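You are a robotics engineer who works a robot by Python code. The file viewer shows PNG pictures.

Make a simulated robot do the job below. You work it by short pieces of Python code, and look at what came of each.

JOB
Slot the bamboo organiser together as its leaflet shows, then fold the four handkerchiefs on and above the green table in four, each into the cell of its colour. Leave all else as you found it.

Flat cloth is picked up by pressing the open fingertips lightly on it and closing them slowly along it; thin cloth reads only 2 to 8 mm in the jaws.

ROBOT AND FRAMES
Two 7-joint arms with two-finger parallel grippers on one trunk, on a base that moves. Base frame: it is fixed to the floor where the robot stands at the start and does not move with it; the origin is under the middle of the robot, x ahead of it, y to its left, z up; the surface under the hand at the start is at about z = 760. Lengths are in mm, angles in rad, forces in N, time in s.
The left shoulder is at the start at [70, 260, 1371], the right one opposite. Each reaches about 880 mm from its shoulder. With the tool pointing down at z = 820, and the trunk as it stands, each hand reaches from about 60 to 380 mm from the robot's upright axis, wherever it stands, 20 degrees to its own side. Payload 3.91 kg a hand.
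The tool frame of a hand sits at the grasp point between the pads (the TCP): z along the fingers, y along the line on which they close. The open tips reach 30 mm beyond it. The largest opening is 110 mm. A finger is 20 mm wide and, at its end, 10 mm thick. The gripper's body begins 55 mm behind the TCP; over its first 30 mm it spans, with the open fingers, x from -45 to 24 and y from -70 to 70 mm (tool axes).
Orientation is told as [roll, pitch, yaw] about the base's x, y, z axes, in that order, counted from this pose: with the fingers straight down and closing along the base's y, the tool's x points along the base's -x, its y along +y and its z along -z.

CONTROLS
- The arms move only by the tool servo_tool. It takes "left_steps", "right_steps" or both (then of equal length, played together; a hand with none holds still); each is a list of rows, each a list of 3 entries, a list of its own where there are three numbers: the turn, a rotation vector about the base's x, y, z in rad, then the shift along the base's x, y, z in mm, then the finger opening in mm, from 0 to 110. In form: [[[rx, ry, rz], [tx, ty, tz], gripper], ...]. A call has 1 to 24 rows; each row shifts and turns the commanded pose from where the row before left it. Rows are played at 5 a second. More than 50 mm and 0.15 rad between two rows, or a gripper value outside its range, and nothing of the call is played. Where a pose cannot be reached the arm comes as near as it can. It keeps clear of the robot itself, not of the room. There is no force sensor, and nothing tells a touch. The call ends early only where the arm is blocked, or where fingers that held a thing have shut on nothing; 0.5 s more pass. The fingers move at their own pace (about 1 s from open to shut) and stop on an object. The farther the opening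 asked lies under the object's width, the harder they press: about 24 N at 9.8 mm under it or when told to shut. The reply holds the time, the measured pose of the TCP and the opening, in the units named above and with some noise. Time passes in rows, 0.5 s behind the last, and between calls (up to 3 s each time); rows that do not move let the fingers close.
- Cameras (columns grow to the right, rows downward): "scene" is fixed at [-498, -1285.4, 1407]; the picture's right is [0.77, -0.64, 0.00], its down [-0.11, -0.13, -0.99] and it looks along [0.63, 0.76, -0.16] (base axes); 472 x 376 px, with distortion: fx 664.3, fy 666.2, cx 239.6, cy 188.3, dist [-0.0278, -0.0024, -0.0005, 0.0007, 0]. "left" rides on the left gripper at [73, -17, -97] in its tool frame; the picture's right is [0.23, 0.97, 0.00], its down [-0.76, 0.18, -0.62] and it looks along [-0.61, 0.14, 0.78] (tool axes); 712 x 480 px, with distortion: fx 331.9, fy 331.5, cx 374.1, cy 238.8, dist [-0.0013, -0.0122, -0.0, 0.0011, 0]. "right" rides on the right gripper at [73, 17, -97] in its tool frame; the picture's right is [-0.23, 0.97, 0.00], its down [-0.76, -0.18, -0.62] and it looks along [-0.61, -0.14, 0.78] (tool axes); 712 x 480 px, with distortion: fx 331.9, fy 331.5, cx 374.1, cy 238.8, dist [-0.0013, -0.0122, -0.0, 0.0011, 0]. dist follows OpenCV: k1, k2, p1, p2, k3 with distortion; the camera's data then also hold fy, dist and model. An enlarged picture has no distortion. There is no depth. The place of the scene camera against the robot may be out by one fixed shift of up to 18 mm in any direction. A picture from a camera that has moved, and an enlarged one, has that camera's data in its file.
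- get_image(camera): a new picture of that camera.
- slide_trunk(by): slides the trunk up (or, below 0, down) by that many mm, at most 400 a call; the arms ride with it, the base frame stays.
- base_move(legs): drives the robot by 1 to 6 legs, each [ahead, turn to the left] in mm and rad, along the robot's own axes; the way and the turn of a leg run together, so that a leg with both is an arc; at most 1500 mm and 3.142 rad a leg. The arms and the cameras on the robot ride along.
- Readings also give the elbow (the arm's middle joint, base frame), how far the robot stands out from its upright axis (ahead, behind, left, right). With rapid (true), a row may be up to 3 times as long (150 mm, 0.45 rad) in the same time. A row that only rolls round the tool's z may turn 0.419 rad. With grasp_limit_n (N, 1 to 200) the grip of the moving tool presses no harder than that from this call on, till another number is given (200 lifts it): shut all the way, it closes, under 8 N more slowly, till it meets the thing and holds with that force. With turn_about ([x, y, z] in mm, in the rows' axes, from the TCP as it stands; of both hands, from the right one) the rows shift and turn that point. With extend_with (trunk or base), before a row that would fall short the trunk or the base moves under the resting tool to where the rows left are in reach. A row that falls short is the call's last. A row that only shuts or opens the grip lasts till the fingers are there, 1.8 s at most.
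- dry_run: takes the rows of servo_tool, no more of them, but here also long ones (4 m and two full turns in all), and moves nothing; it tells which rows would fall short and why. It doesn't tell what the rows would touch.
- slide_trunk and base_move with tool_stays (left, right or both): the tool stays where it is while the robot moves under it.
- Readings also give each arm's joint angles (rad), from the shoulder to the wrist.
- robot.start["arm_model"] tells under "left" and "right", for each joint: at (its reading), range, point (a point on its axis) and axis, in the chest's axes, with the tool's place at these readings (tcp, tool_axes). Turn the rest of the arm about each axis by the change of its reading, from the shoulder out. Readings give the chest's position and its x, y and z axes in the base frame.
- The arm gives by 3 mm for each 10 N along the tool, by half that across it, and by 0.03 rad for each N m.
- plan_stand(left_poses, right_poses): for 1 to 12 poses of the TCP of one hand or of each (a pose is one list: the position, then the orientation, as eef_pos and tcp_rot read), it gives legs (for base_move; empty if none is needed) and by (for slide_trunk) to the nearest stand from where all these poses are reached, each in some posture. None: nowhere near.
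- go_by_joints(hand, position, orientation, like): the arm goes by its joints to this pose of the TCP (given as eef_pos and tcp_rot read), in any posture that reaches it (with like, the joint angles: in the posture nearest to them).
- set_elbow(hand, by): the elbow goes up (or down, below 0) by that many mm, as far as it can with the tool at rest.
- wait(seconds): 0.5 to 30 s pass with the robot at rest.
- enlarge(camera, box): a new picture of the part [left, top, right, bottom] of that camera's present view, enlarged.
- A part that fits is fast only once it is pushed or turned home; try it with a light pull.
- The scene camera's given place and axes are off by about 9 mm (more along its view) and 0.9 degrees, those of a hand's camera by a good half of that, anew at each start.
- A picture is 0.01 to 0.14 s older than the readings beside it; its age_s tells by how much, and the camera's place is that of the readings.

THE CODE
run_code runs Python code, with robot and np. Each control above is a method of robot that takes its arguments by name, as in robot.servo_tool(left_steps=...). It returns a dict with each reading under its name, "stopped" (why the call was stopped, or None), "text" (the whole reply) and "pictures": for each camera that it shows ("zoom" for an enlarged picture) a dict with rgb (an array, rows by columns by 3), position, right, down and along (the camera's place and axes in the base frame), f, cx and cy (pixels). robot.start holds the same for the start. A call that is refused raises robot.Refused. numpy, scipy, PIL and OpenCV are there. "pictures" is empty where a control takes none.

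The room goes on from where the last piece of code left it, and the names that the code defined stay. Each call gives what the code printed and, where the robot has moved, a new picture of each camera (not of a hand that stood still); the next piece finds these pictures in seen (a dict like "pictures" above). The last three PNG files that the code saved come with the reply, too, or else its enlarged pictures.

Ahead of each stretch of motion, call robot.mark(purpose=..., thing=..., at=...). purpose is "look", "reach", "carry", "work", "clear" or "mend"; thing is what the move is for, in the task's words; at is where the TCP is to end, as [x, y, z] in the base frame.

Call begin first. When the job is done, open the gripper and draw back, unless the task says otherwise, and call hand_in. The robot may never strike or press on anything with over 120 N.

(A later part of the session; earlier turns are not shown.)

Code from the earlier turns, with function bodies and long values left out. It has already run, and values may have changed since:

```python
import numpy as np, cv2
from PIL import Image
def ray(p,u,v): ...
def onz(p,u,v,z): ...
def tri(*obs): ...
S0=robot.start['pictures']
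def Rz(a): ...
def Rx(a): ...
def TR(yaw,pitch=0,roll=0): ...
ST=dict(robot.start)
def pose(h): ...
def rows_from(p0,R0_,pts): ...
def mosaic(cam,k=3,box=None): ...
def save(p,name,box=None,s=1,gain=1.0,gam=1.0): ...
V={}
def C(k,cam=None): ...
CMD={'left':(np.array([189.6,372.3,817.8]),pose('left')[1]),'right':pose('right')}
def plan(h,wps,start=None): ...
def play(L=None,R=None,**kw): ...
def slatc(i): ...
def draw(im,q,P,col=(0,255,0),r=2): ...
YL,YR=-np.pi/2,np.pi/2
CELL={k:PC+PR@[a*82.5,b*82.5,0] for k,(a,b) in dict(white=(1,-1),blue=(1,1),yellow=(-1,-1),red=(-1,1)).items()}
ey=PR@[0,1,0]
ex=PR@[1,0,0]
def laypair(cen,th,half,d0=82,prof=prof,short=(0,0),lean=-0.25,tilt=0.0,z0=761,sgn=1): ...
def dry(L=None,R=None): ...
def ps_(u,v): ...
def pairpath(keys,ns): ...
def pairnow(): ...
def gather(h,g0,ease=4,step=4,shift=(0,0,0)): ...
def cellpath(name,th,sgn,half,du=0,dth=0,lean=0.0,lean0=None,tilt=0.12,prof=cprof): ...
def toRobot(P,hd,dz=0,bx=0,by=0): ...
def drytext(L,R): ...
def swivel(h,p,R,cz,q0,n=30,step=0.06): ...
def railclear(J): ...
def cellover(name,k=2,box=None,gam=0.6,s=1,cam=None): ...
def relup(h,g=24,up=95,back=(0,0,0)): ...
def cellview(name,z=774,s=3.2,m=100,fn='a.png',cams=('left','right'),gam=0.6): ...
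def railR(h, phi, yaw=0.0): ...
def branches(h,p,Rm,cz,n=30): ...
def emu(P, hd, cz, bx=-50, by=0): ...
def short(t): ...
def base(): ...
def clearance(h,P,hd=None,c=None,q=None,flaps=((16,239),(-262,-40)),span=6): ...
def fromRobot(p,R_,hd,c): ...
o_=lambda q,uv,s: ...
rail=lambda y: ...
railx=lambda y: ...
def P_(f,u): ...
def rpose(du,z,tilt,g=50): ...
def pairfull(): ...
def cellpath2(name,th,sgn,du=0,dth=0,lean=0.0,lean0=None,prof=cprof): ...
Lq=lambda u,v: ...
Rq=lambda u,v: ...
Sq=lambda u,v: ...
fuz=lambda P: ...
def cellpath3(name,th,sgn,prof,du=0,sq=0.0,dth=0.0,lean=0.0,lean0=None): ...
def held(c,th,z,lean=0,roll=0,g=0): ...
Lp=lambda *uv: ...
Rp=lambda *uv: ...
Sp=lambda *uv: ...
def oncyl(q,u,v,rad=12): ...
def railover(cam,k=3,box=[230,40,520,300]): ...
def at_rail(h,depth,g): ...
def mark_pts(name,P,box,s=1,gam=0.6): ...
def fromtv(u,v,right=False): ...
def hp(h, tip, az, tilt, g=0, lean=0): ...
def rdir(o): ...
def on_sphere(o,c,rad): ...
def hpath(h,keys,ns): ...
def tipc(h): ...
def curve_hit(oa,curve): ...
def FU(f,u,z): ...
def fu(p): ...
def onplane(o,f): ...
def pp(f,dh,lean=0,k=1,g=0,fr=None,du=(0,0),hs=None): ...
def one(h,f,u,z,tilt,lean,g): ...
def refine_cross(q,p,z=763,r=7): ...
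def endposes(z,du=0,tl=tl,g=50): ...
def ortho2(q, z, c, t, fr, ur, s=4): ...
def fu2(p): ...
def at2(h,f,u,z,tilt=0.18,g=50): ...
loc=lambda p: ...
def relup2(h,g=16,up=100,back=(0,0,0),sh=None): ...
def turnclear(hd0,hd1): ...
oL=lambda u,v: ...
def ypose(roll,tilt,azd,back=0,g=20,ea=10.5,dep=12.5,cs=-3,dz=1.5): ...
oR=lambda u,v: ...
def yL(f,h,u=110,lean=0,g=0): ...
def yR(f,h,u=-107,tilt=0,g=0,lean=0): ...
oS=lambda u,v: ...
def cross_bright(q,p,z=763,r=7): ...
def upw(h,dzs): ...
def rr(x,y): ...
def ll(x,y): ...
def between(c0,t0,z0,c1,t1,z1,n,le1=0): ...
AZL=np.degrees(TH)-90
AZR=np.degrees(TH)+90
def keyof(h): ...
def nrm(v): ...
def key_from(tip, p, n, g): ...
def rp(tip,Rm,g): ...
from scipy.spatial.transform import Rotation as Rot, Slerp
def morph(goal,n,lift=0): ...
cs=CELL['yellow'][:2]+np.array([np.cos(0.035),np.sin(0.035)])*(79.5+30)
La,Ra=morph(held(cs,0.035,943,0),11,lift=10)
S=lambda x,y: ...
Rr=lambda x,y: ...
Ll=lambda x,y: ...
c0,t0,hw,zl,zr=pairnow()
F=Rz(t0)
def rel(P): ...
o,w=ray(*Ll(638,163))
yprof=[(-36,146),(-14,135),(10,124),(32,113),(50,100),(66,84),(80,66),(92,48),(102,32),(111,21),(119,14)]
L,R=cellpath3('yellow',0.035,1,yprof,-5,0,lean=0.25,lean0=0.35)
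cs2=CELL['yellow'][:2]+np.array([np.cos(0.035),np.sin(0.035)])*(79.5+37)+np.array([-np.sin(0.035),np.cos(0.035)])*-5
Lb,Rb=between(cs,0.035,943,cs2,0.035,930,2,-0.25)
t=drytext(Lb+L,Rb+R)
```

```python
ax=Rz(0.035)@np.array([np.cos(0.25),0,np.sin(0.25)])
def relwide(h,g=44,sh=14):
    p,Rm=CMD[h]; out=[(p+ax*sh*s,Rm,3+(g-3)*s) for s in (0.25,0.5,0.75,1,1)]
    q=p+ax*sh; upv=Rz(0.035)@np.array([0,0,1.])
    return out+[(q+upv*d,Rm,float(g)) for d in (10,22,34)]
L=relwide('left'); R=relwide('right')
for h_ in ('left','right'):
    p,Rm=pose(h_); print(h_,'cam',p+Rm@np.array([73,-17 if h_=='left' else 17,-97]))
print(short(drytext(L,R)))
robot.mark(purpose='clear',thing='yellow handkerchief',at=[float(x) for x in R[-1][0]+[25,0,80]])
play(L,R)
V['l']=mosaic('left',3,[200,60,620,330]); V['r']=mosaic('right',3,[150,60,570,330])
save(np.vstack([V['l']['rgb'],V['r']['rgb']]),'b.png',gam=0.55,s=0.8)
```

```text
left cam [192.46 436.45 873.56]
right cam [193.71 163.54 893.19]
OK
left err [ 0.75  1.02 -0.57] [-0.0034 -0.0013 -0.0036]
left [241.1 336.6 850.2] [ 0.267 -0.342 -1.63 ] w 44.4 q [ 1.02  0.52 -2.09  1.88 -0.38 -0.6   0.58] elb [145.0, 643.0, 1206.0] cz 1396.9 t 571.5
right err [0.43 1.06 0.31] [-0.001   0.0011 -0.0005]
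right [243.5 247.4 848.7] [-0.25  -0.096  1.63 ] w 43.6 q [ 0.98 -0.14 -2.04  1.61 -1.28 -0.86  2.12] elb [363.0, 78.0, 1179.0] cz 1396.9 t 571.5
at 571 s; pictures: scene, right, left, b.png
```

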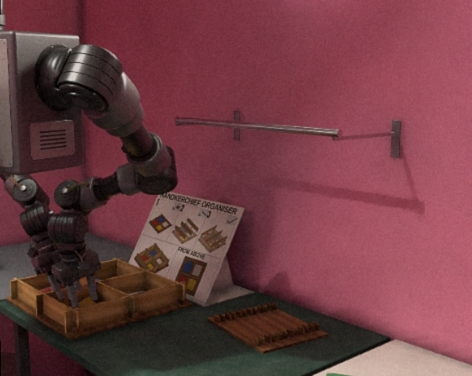

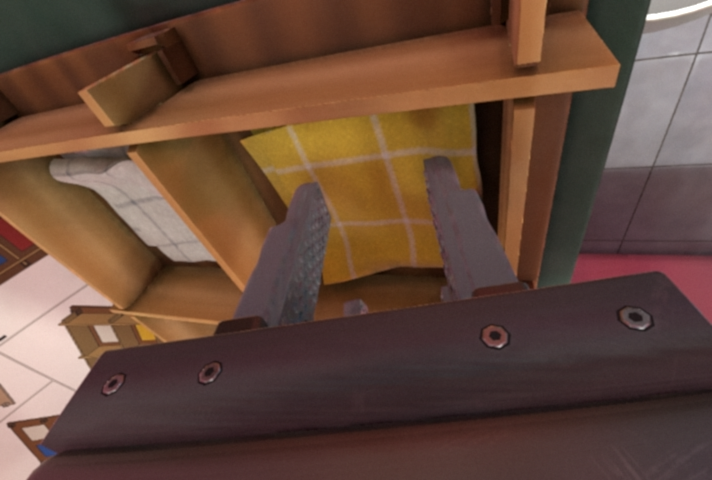

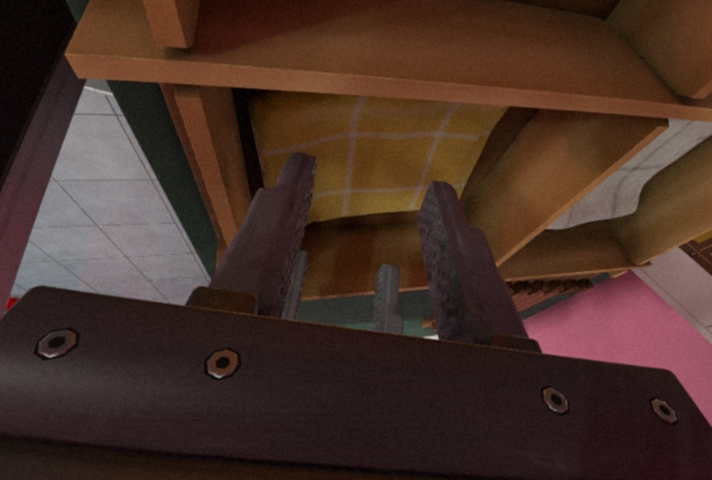

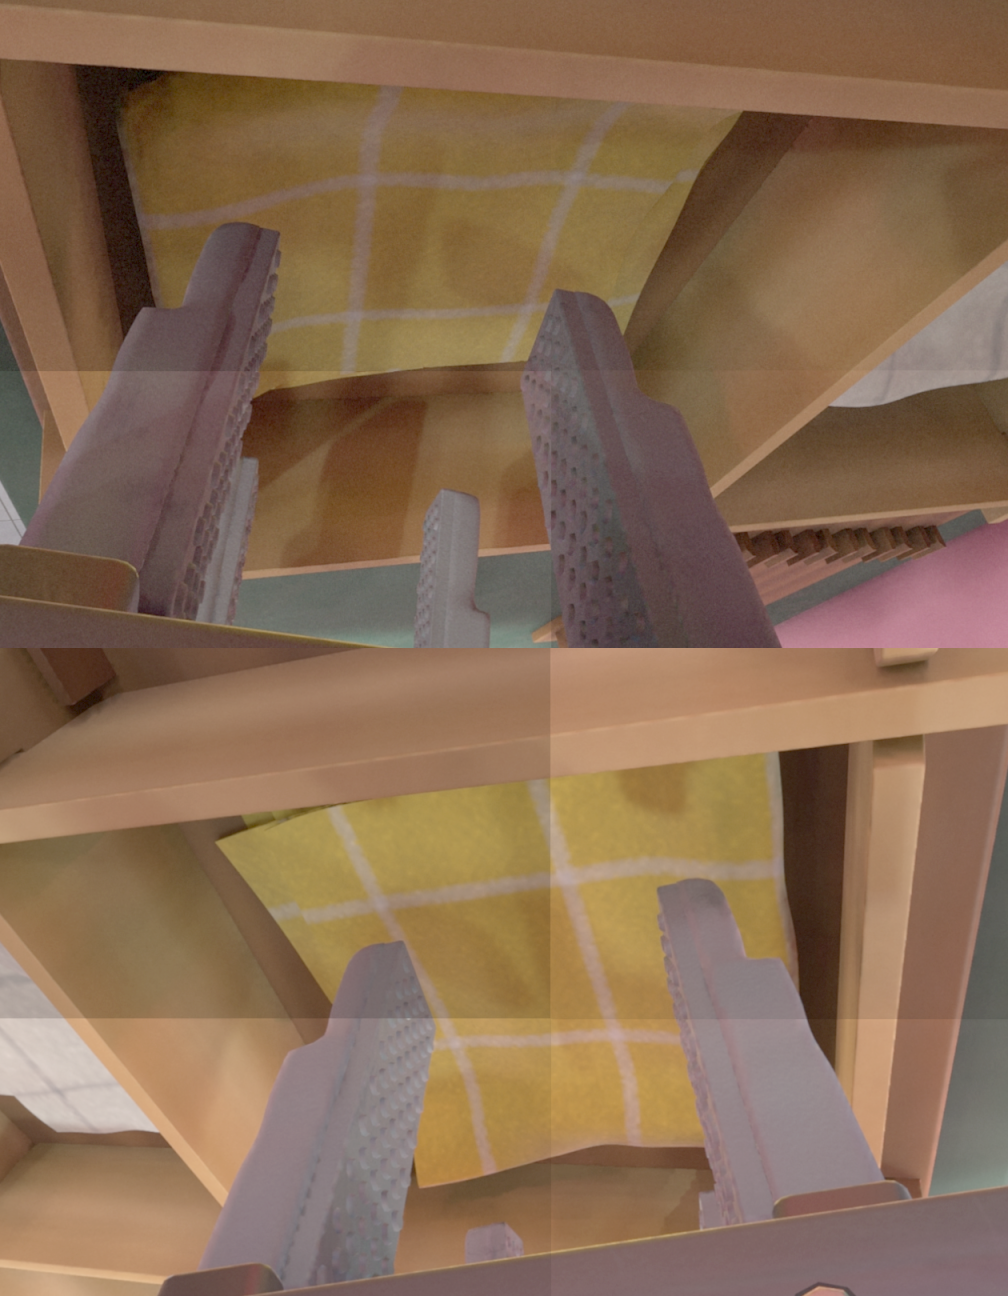

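```python
tl,tr=tipc('left'),tipc('right')
L=hpath('left',[(tl,AZL,0.35,44,-0.25),(tl+[8,0,50],AZL,0.28,50,-0.2),((320,400,990),AZL,-0.15,70,0)],[2,5])
R=hpath('right',[(tr,AZR,0.1,44,-0.25),(tr+[8,0,50],AZR,0.1,50,-0.2),((310,230,975),AZR,0.05,70,0)],[2,5])
t=drytext(L,R); print(t[:300]); cl=clearance('right',R[1::2]+R[-1:],flaps=(),span=3); print(cl,clearance('left',L[-1:],flaps=(),span=3))
if short(t)=='OK' and min(c for c,_ in cl)>105:
    robot.mark(purpose='clear',thing='yellow handkerchief',at=[float(x) for x in R[-1][0]])
    play(L,R)
    V['l']=mosaic('left',3,[100,0,640,320]); V['r']=mosaic('right',3,[100,0,640,320])
    save(V['l'],'a.png',gam=0.6); save(V['r'],'b.png',gam=0.65)
```

```text
every row is in reach
[(183, [391.0, 107.0, 1251.0]), (153, [421.0, 95.0, 1305.0]), (133, [443.0, 75.0, 1356.0]), (131, [451.0, 62.0, 1380.0])] [(242, [281.0, 542.0, 1418.0])]
left err [0.44 1.68 0.34] [-0.0021  0.0019 -0.0029]
left [ 320.6  397.2 1020. ] [-0.002  0.148 -1.539] w 70.3 q [ 1.59  0.18 -2.05  1.92 -1.26 -0.16  1.41] elb [274.0, 559.0, 1390.0] cz 1395.6 t 573.6
right err [-0.15  1.4   0.34] [-0.005  -0.0002 -0.0018]
right [ 309.9  229.9 1005.3] [ 0.    -0.045  1.604] w 69.6 q [ 1.47  0.02 -1.94  1.95 -1.22 -0.26  2.21] elb [454.0, 49.0, 1347.0] cz 1395.6 t 573.6
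at 574 s; pictures: scene, right, left, a.png, b.png
```

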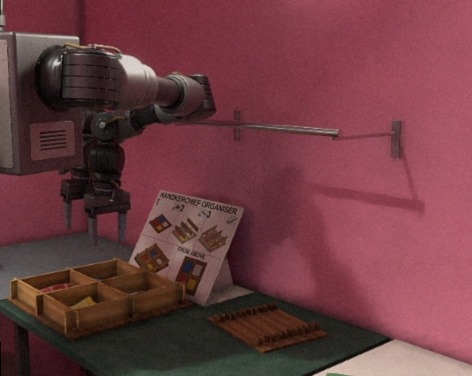

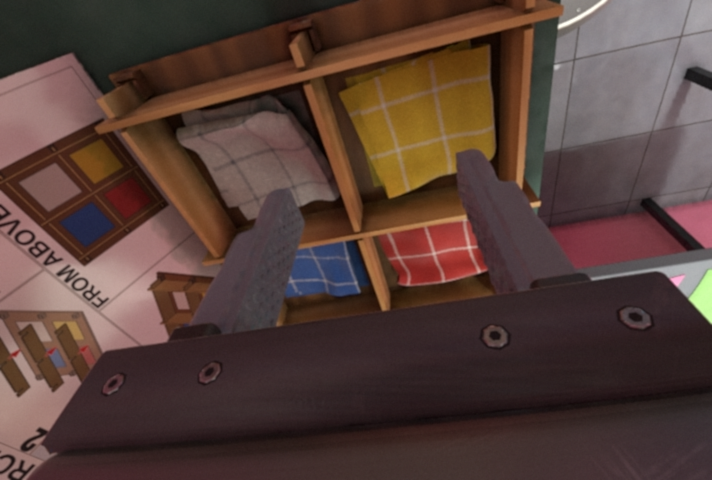

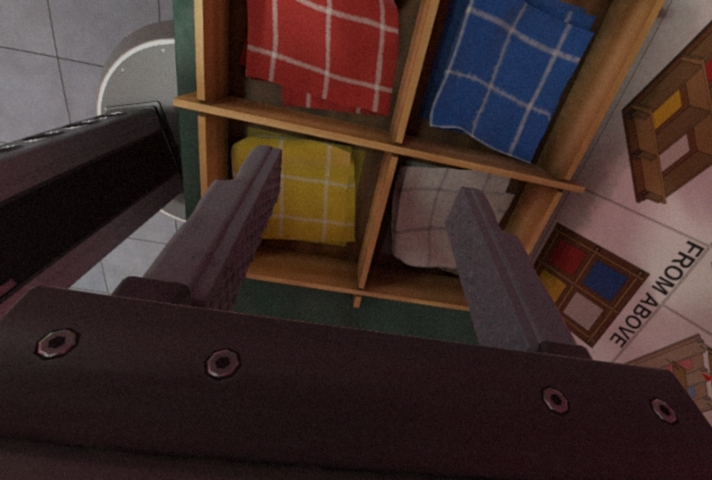

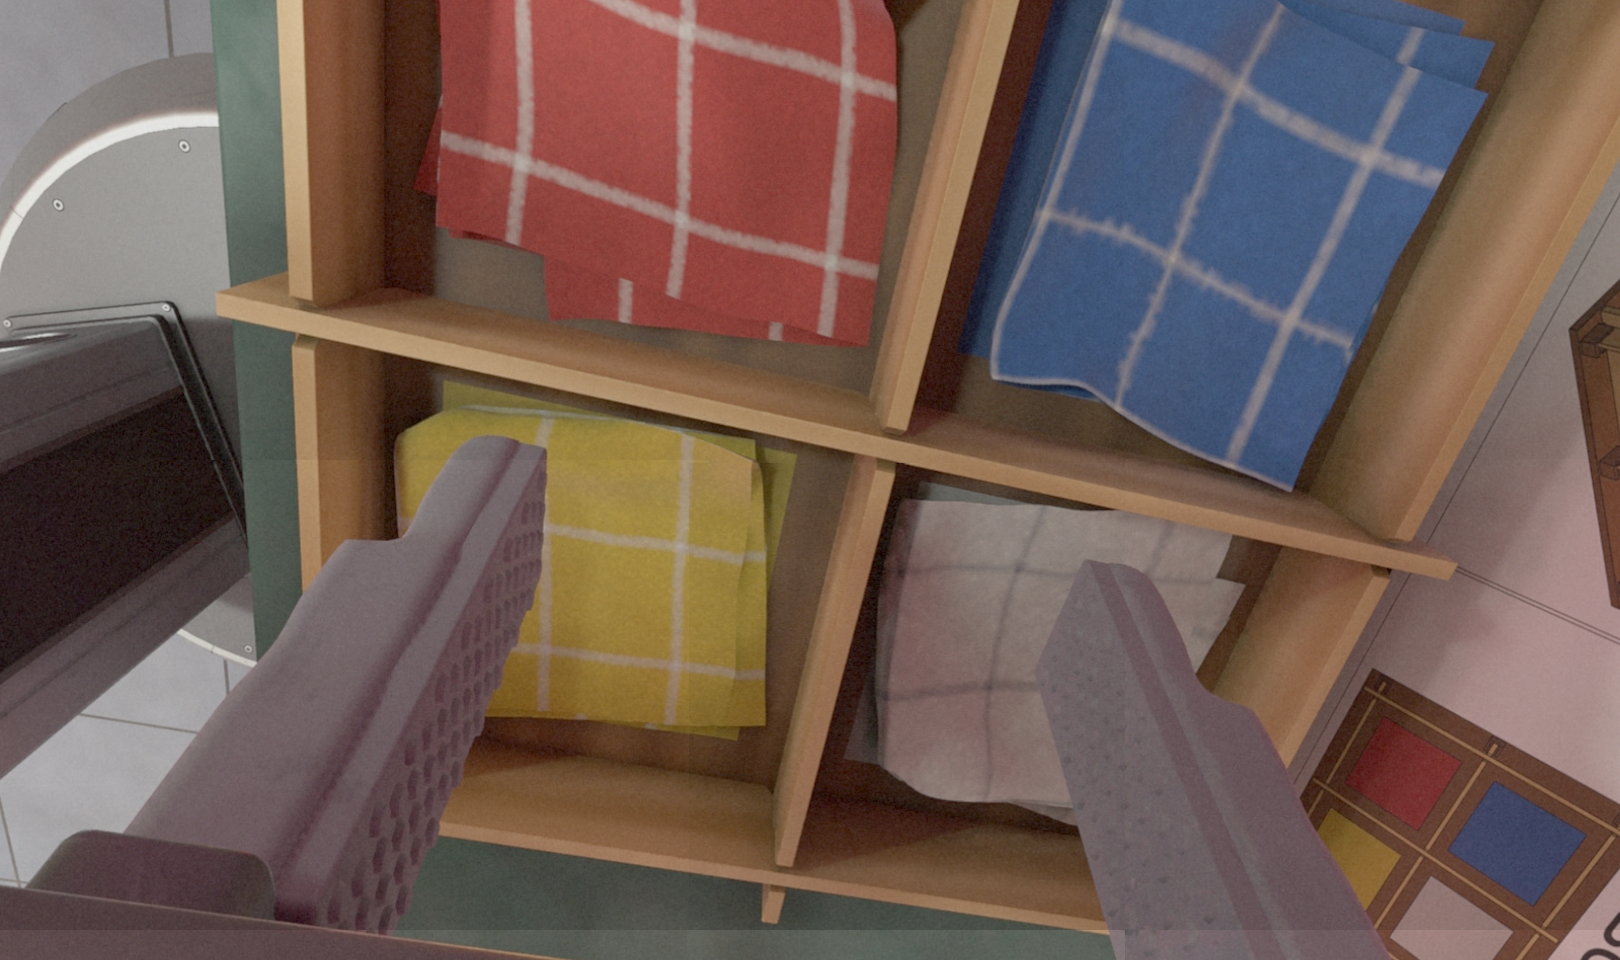

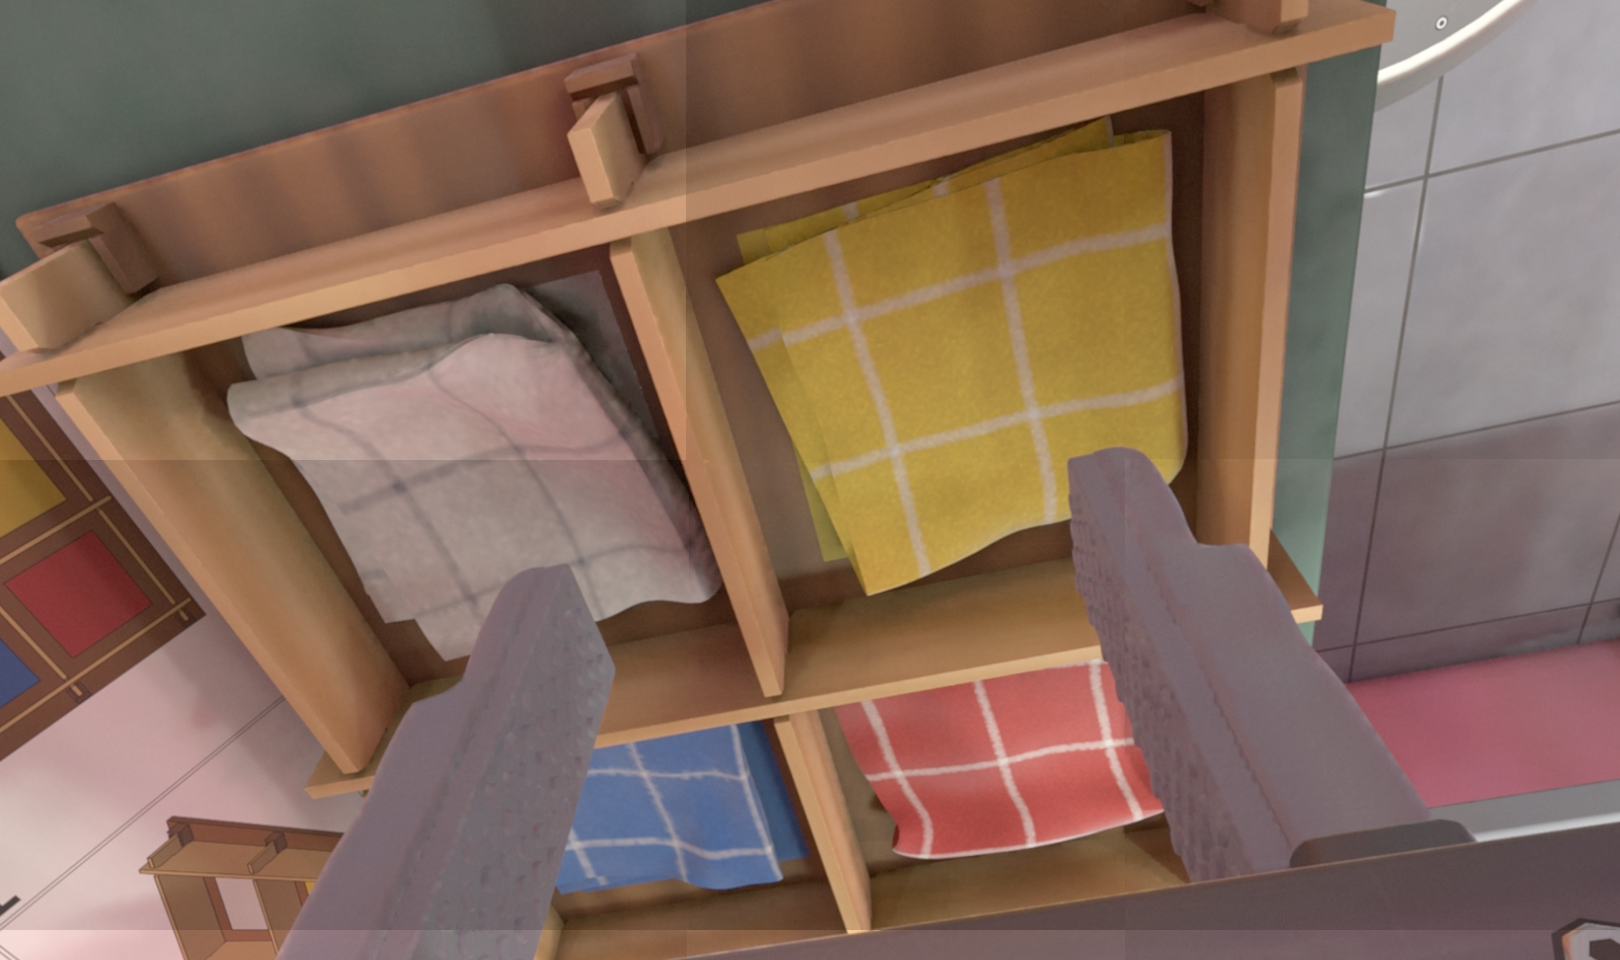

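```python
V['s']=mosaic('scene',6,[0,245,200,350]); save(V['s'],'a.png',gam=0.6,s=1.4)
V['l6']=mosaic('left',6,[200,0,420,130]); save(V['l6'],'b.png',gam=0.6)
c=robot.get_image(camera='scene')['pictures']['scene']
save(np.hstack([S0['scene']['rgb'],c['rgb']]),'c.png',gam=0.7,s=2)
```

```text
at 574 s; pictures: a.png, b.png, c.png
```

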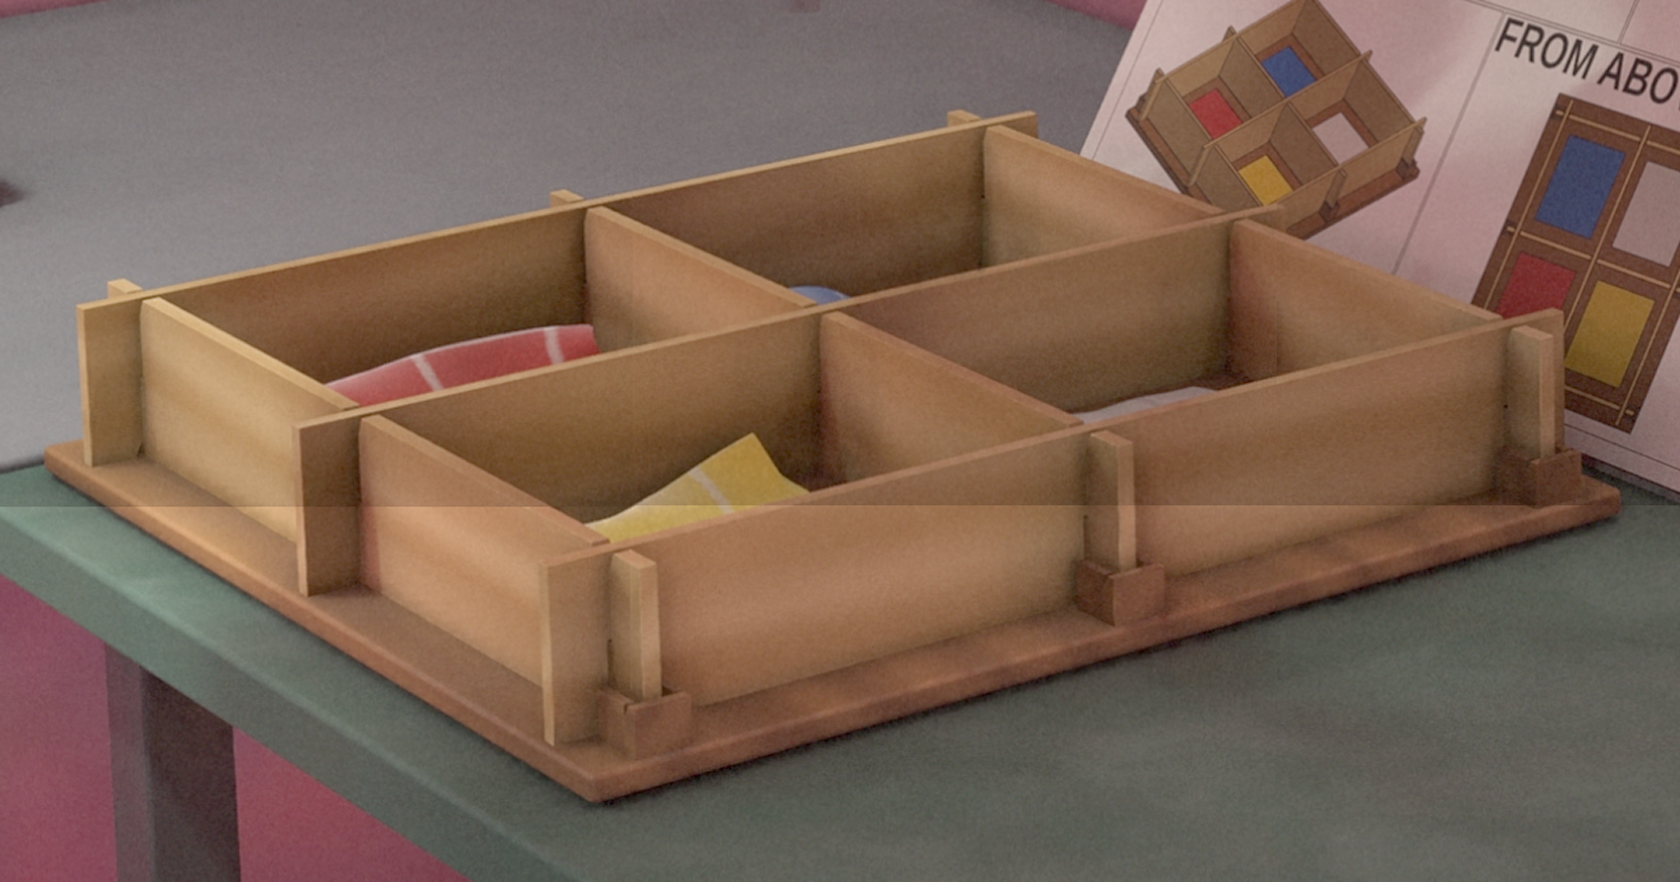

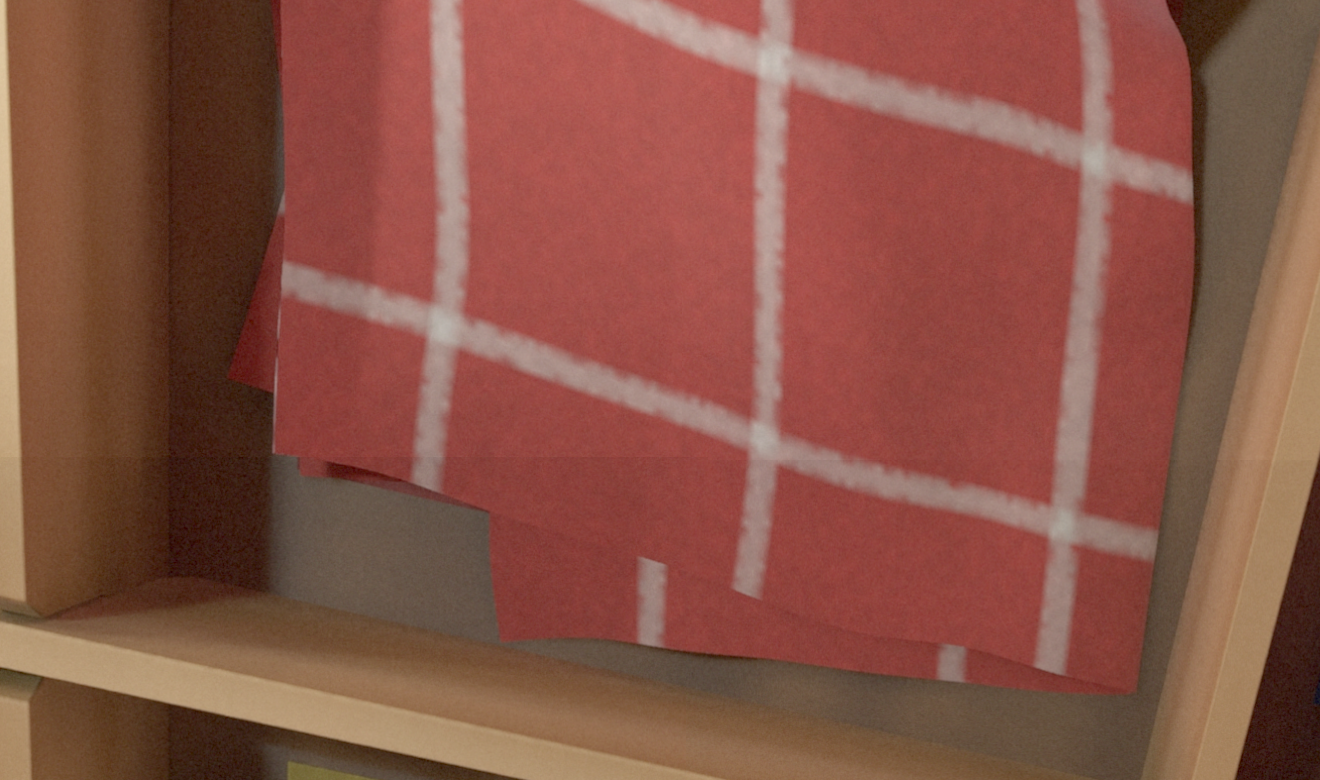

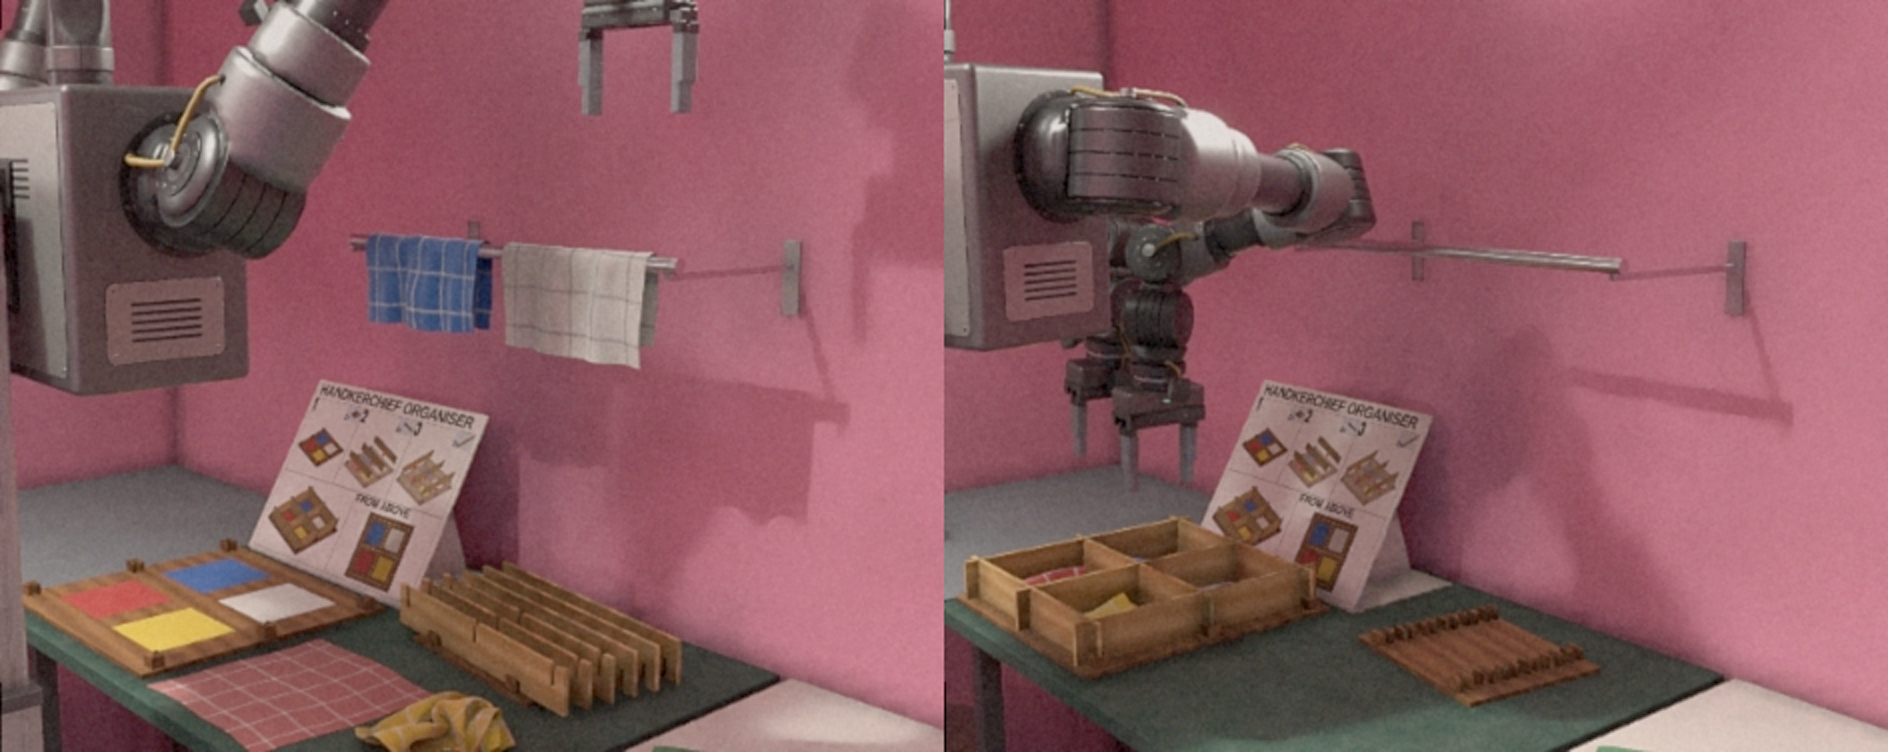

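```python
cs_=[onz(C('l6'),*p,772) for p in ((275,453),(230,378),(300,475),(502,640))]
print(np.round(cs_)); print(np.round([[np.linalg.norm(a-b) for a in cs_] for b in cs_]))
print('crease1 near end',onz(C('l6'),1135,693,772),'top edge',[np.round(onz(C('l6'),*p,772)).tolist() for p in ((490,512),(650,560),(750,597),(950,645))],'inner edge',[np.round(onz(C('l6'),*p,772)).tolist() for p in ((650,647),(950,681))])
S=lambda x,y:(C('s'),x/1.4,y/1.4); Rr=lambda x,y:(C('r'),x,y); Ll=lambda x,y:(C('l'),x,y)
print('yellow raised corner',tri(S(752,433),Rr(868,594),Ll(752,460)))
print('red crease stripe a',tri(S(550,326),Rr(928,856)),'b',tri(S(414,354),Rr(1031,846)))
ys=[onz(C('l'),*p,772) for p in ((766,726),(738,739),(738,726),(722,737))]; print(np.round(ys))
cellview('red',fn='a.png',cams=('left',),s=4)
print(CELL['red'])
```

```text
[[209. 398. 772.]
 [202. 407. 772.]
 [213. 396. 772.]
 [246. 380. 772.]]
[[ 0. 11.  4. 41.]
 [11.  0. 15. 52.]
 [ 4. 15.  0. 37.]
 [41. 52. 37.  0.]]
crease1 near end [347.21 396.96 772.  ] top edge [[242.0, 398.0, 772.0], [267.0, 397.0, 772.0], [283.0, 396.0, 772.0], [316.0, 397.0, 772.0]] inner edge [[269.0, 384.0, 772.0], [317.0, 391.0, 772.0]]
yellow raised corner (array([317.14, 357.31, 794.82]), [0.0, 0.4, 0.5])
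red crease stripe a (array([313.03, 501.45, 797.1 ]), [0.7, 0.7]) b (array([265.89, 507.5 , 794.6 ]), [0.1, 0.1])
[[348. 246. 772.]
 [338. 237. 772.]
 [337. 244. 772.]
 [331. 237. 772.]]
[268.99 458.37   0.  ]
at 574 s; pictures: a.png
```

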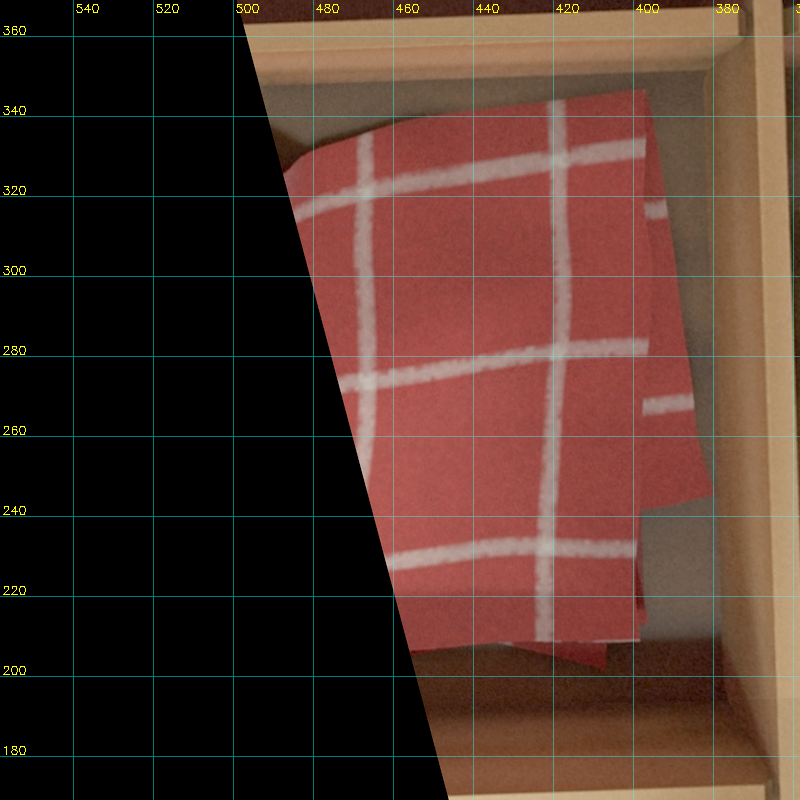

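```python
RD=np.diag([-1.,1,-1]); RF=Rz(0.035)@Rx(-0.25)@RD; G=90
def fing(P,g=G,Rm=RF): return (np.array(P,float)-30*Rm[:,2]-g/2*Rm[:,1],Rm,float(g))
P0=np.array([257,384,772.5]); zf=RF[:,2]
w=[dict(p=fing(P0-zf*85)[0],R=RF,g=G,v=40,w=0.14),dict(p=fing(P0-zf*14)[0],v=30)]
La=plan('left',w); print(len(La))
Lb=[fing(P0+[0,0,3]),fing(P0+[0,0,-3]),fing(P0+[-20,2,-3]),fing(P0+[-20,2,30])]
t=robot.dry_run(left_steps=rows_from(*CMD['left'],La+Lb))['text']; print(t[:500])
print(clearance('left',La[::3],flaps=(),span=3))
for p,Rm,g in La[::2]:
    tips=[p+30*Rm[:,2]+s*g/2*Rm[:,1] for s in (1,-1)]; print(np.round(tips).tolist())
```

```text
15
every row is in reach
[(243, [279.0, 549.0, 1406.0]), (256, [266.0, 573.0, 1367.0]), (284, [243.0, 600.0, 1323.0]), (326, [207.0, 626.0, 1274.0]), (366, [168.0, 631.0, 1217.0])]
[[349.0, 403.0, 979.0], [279.0, 391.0, 980.0]]
[[337.0, 406.0, 957.0], [269.0, 375.0, 960.0]]
[[322.0, 409.0, 935.0], [262.0, 359.0, 941.0]]
[[305.0, 410.0, 912.0], [258.0, 344.0, 922.0]]
[[286.0, 410.0, 889.0], [257.0, 332.0, 904.0]]
[[266.0, 407.0, 866.0], [258.0, 322.0, 886.0]]
[[256.0, 399.0, 832.0], [260.0, 312.0, 854.0]]
[[257.0, 387.0, 786.0], [260.0, 300.0, 808.0]]
at 574 s; pictures: scene
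```

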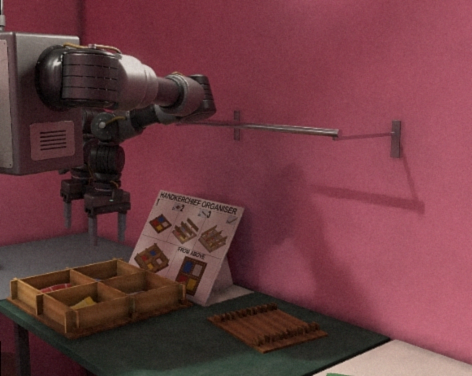

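```python
robot.mark(purpose='reach',thing='red handkerchief',at=[float(x) for x in Lb[1][0]])
play(La,None)
V['l']=mosaic('left',3,[200,0,712,330]); q=C('l'); im=np.clip(255*(V['l']['rgb']/255.)**0.55,0,255).astype(np.uint8).copy()
c=CELL['red']
for z,col in ((826,(0,255,0)),(770,(0,200,255))):
    P=[c+ex*a*79.5+ey*b*79.5+[0,0,z] for a,b in ((-1,-1),(1,-1),(1,1),(-1,1),(-1,-1))]
    draw(im,q,np.vstack([np.linspace(P[i],P[i+1],17) for i in range(4)]),col,2)
draw(im,q,np.array(cs_),(255,255,0),3)
p,Rm=pose('left'); e=p+30*Rm[:,2]+ST['left_width']/2*Rm[:,1]; print(e)
draw(im,q,np.array([e+Rm[:,0]*s for s in (-10,0,10)]),(255,0,255),3)
draw(im,q,np.array([P0+[s,0,-1.5] for s in (-10,0,10)]),(255,255,255),3)
Image.fromarray(im).save('a.png')
```

```text
left err [ 0.86  1.6  -0.67] [-0.0001  0.002  -0.005 ]
left [259.  352.9 825.6] [-0.25   0.002  0.03 ] w 88.3 q [ 1.    0.41 -1.92  1.64 -0.81 -0.38  2.33] elb [171.0, 609.0, 1195.0] cz 1396.7 t 577.0
[257.86 388.24 785.61]
at 577 s; pictures: scene, left, a.png
```

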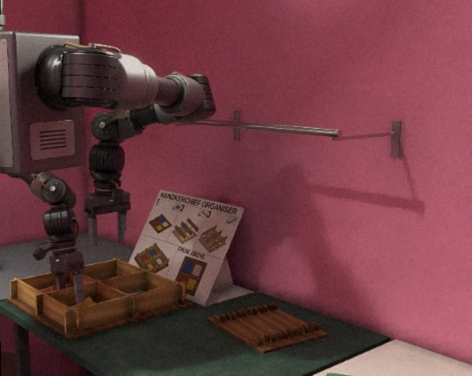

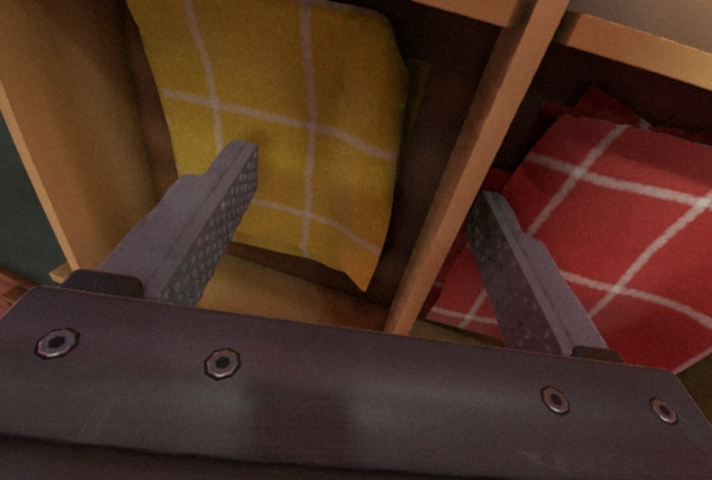

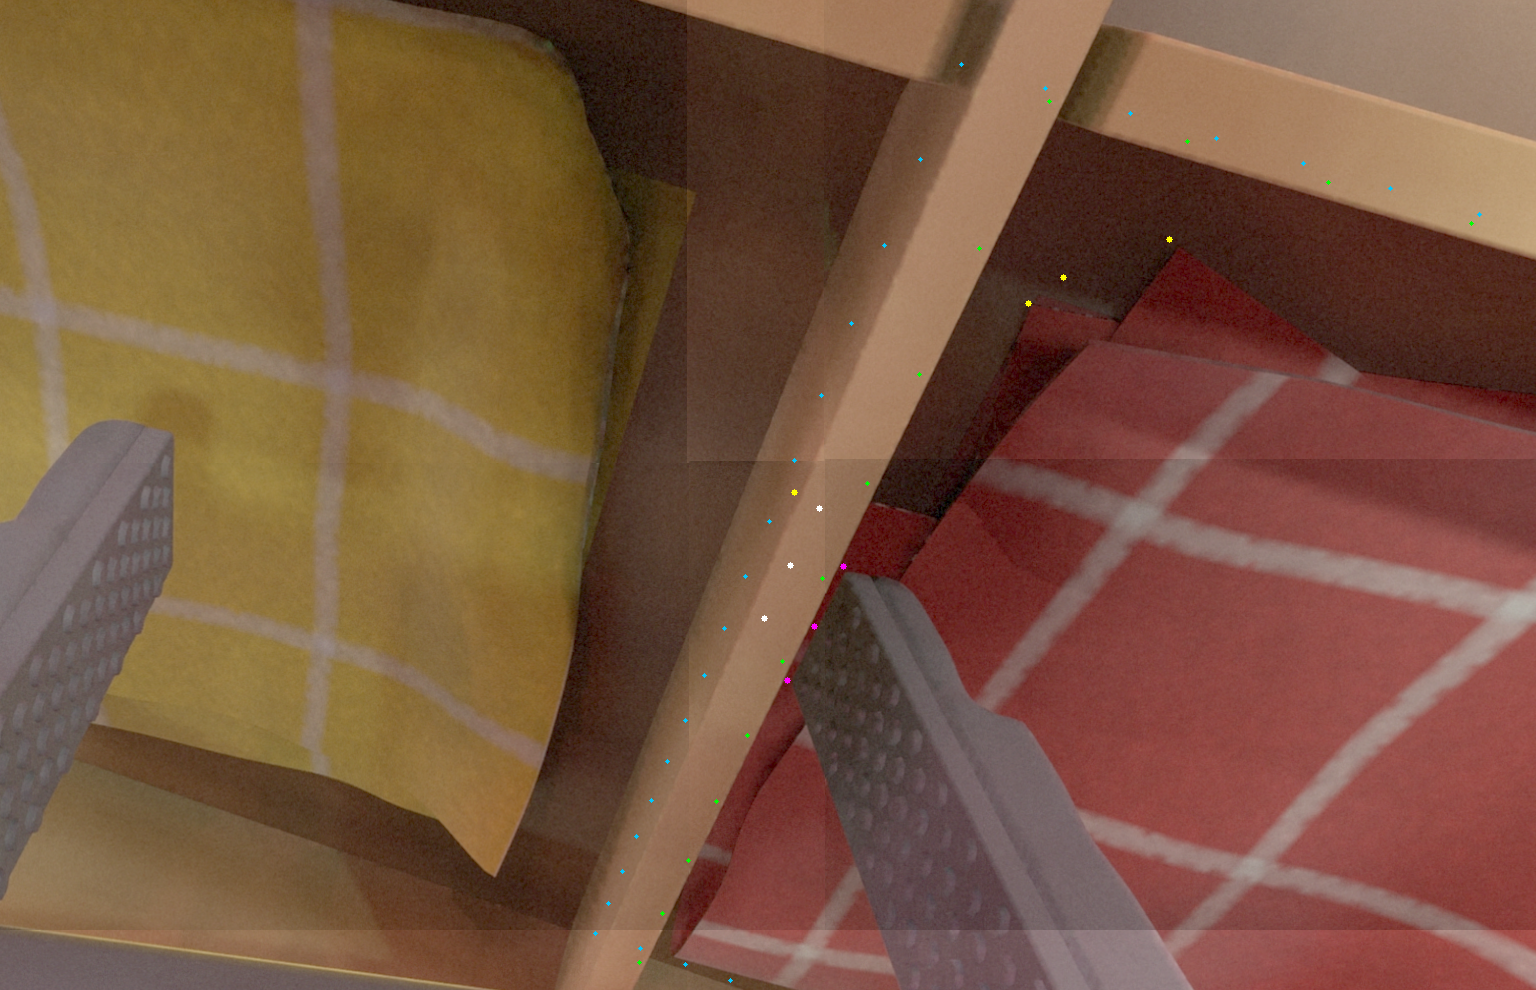

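```python
print('top corner',tri((C('l6'),275,453),(C('l'),1092,341)),'crease end',tri((C('l6'),1135,693),(C('l'),674,957)))
P0=np.array([256.5,383.2,772.5])
Lb=[fing(P0+[0,0,4]),fing(P0+[0,0,-3]),fing(P0+[0,0,-3])]+[fing(P0+[-d,d*0.1,-3]) for d in (4,8,12,16,20)]
robot.mark(purpose='work',thing='red handkerchief',at=[float(x) for x in Lb[-1][0]])
play(Lb,None)
V['l0']=V['l']; V['l']=mosaic('left',3,[200,0,712,330]); q=C('l'); im=np.clip(255*(V['l']['rgb']/255.)**0.55,0,255).astype(np.uint8).copy()
draw(im,q,np.array(cs_),(255,255,0),3)
Image.fromarray(im).save('a.png')
```

```text
top corner (array([212.44, 400.52, 786.05]), [0.4, 0.4]) crease end (array([346.87, 397.6 , 772.87]), [0.5, 0.5])
left err [4.13 0.36 4.5 ] [ 0.0164 -0.0115 -0.0089]
left [241.9 349.4 814.2] [-0.234 -0.012  0.026] w 90.1 q [ 0.98  0.41 -1.95  1.67 -0.78 -0.44  2.33] elb [165.0, 608.0, 1186.0] cz 1396.1 t 579.0
at 579 s; pictures: scene, left, a.png
```

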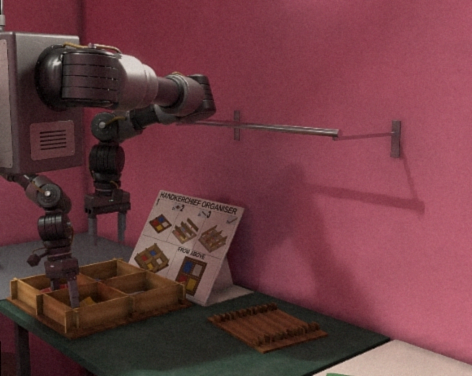

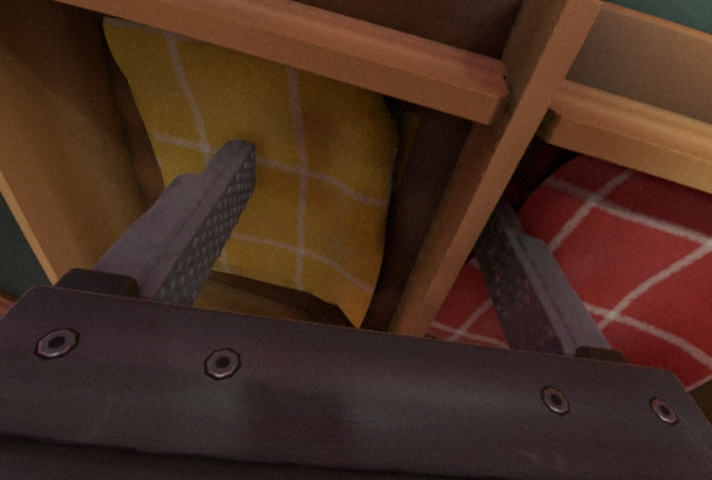

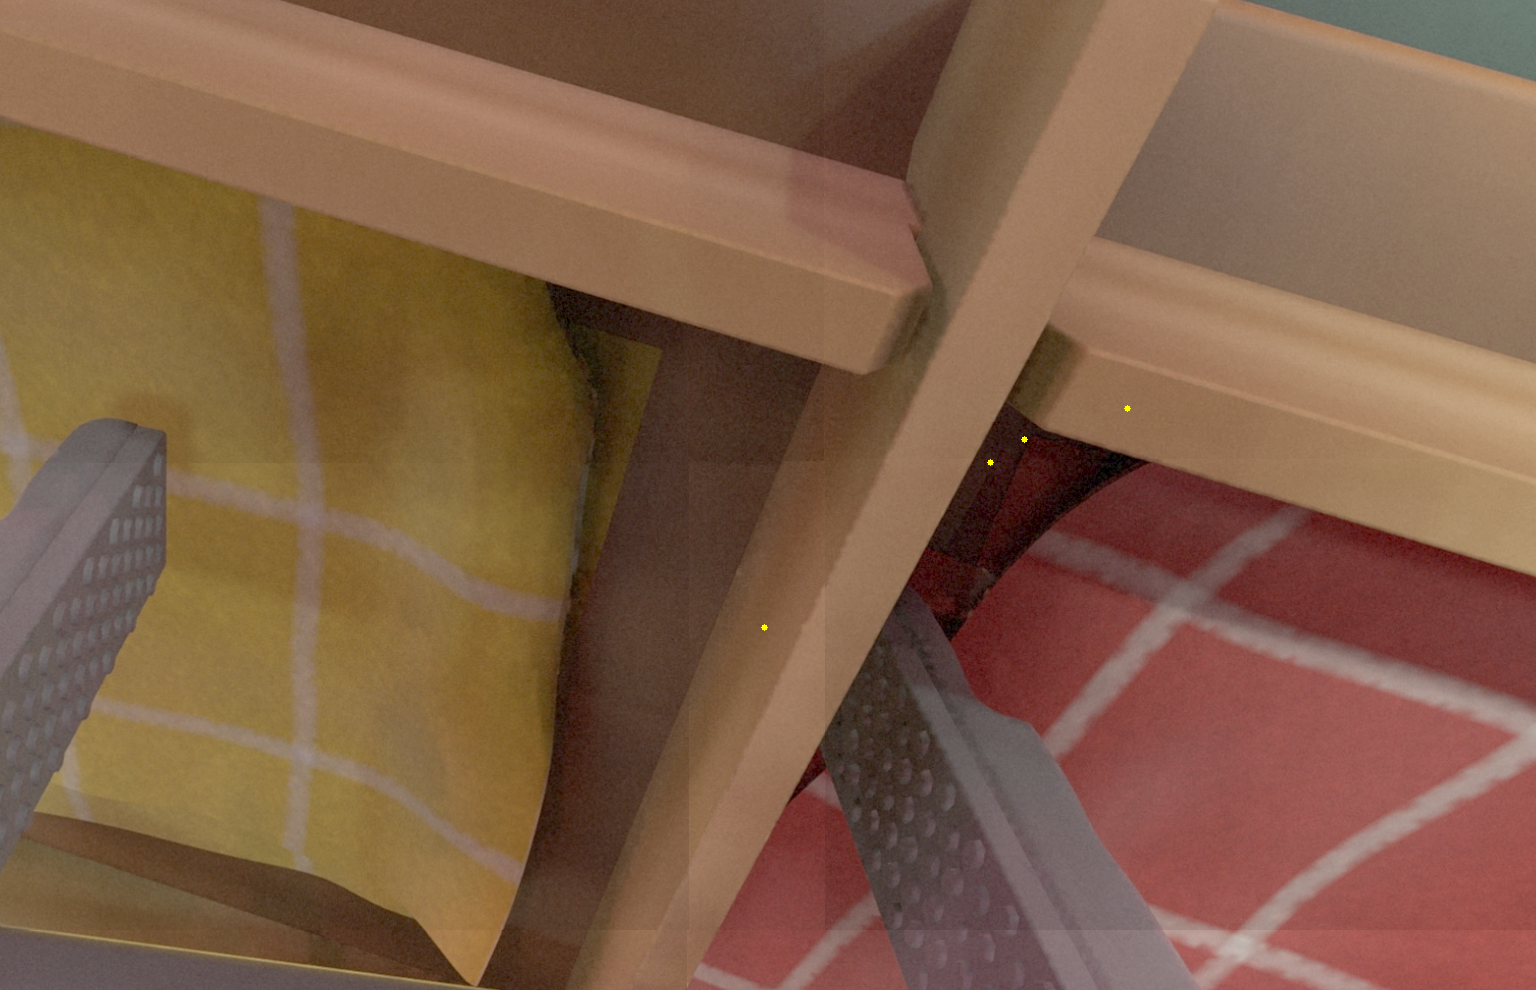

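```python
X0=tri((C('l6'),443,325),(C('l0'),1140,517)); print('before',X0)
print('before2',tri((C('l6'),765,440),(C('l0'),1252,870)))
for nm,px in (('x1',(1188,595)),('x2',(1240,948)),('inner edge',(935,550)),('inner edge2',(985,570))):
    print(nm,[np.round(onz(C('l'),*px,z)).tolist() for z in (772,780,790,800)])
print('inner edge before',onz(C('l0'),878,505,772),onz(C('l0'),935,518,772))
V['r2']=mosaic('right',6,[350,190,520,310]); save(V['r2'],'b.png',gam=0.65)
V['l2']=mosaic('left',3,[420,100,712,420]); save(V['l2'],'a.png',gam=0.55)
```

```text
before (array([232.19, 422.34, 774.65]), [0.3, 0.3])
before2 (array([270.05, 432.75, 809.92]), [17.4, 17.4])
x1 [[221.0, 427.0, 772.0], [218.0, 423.0, 780.0], [214.0, 417.0, 790.0], [210.0, 412.0, 800.0]]
x2 [[272.0, 472.0, 772.0], [266.0, 465.0, 780.0], [259.0, 456.0, 790.0], [251.0, 447.0, 800.0]]
inner edge [[226.0, 396.0, 772.0], [223.0, 393.0, 780.0], [219.0, 390.0, 790.0], [215.0, 387.0, 800.0]]
inner edge2 [[226.0, 403.0, 772.0], [223.0, 400.0, 780.0], [219.0, 396.0, 790.0], [215.0, 392.0, 800.0]]
inner edge before [243.3  391.33 772.  ] [242.32 399.43 772.  ]
at 579 s; pictures: b.png, a.png
```

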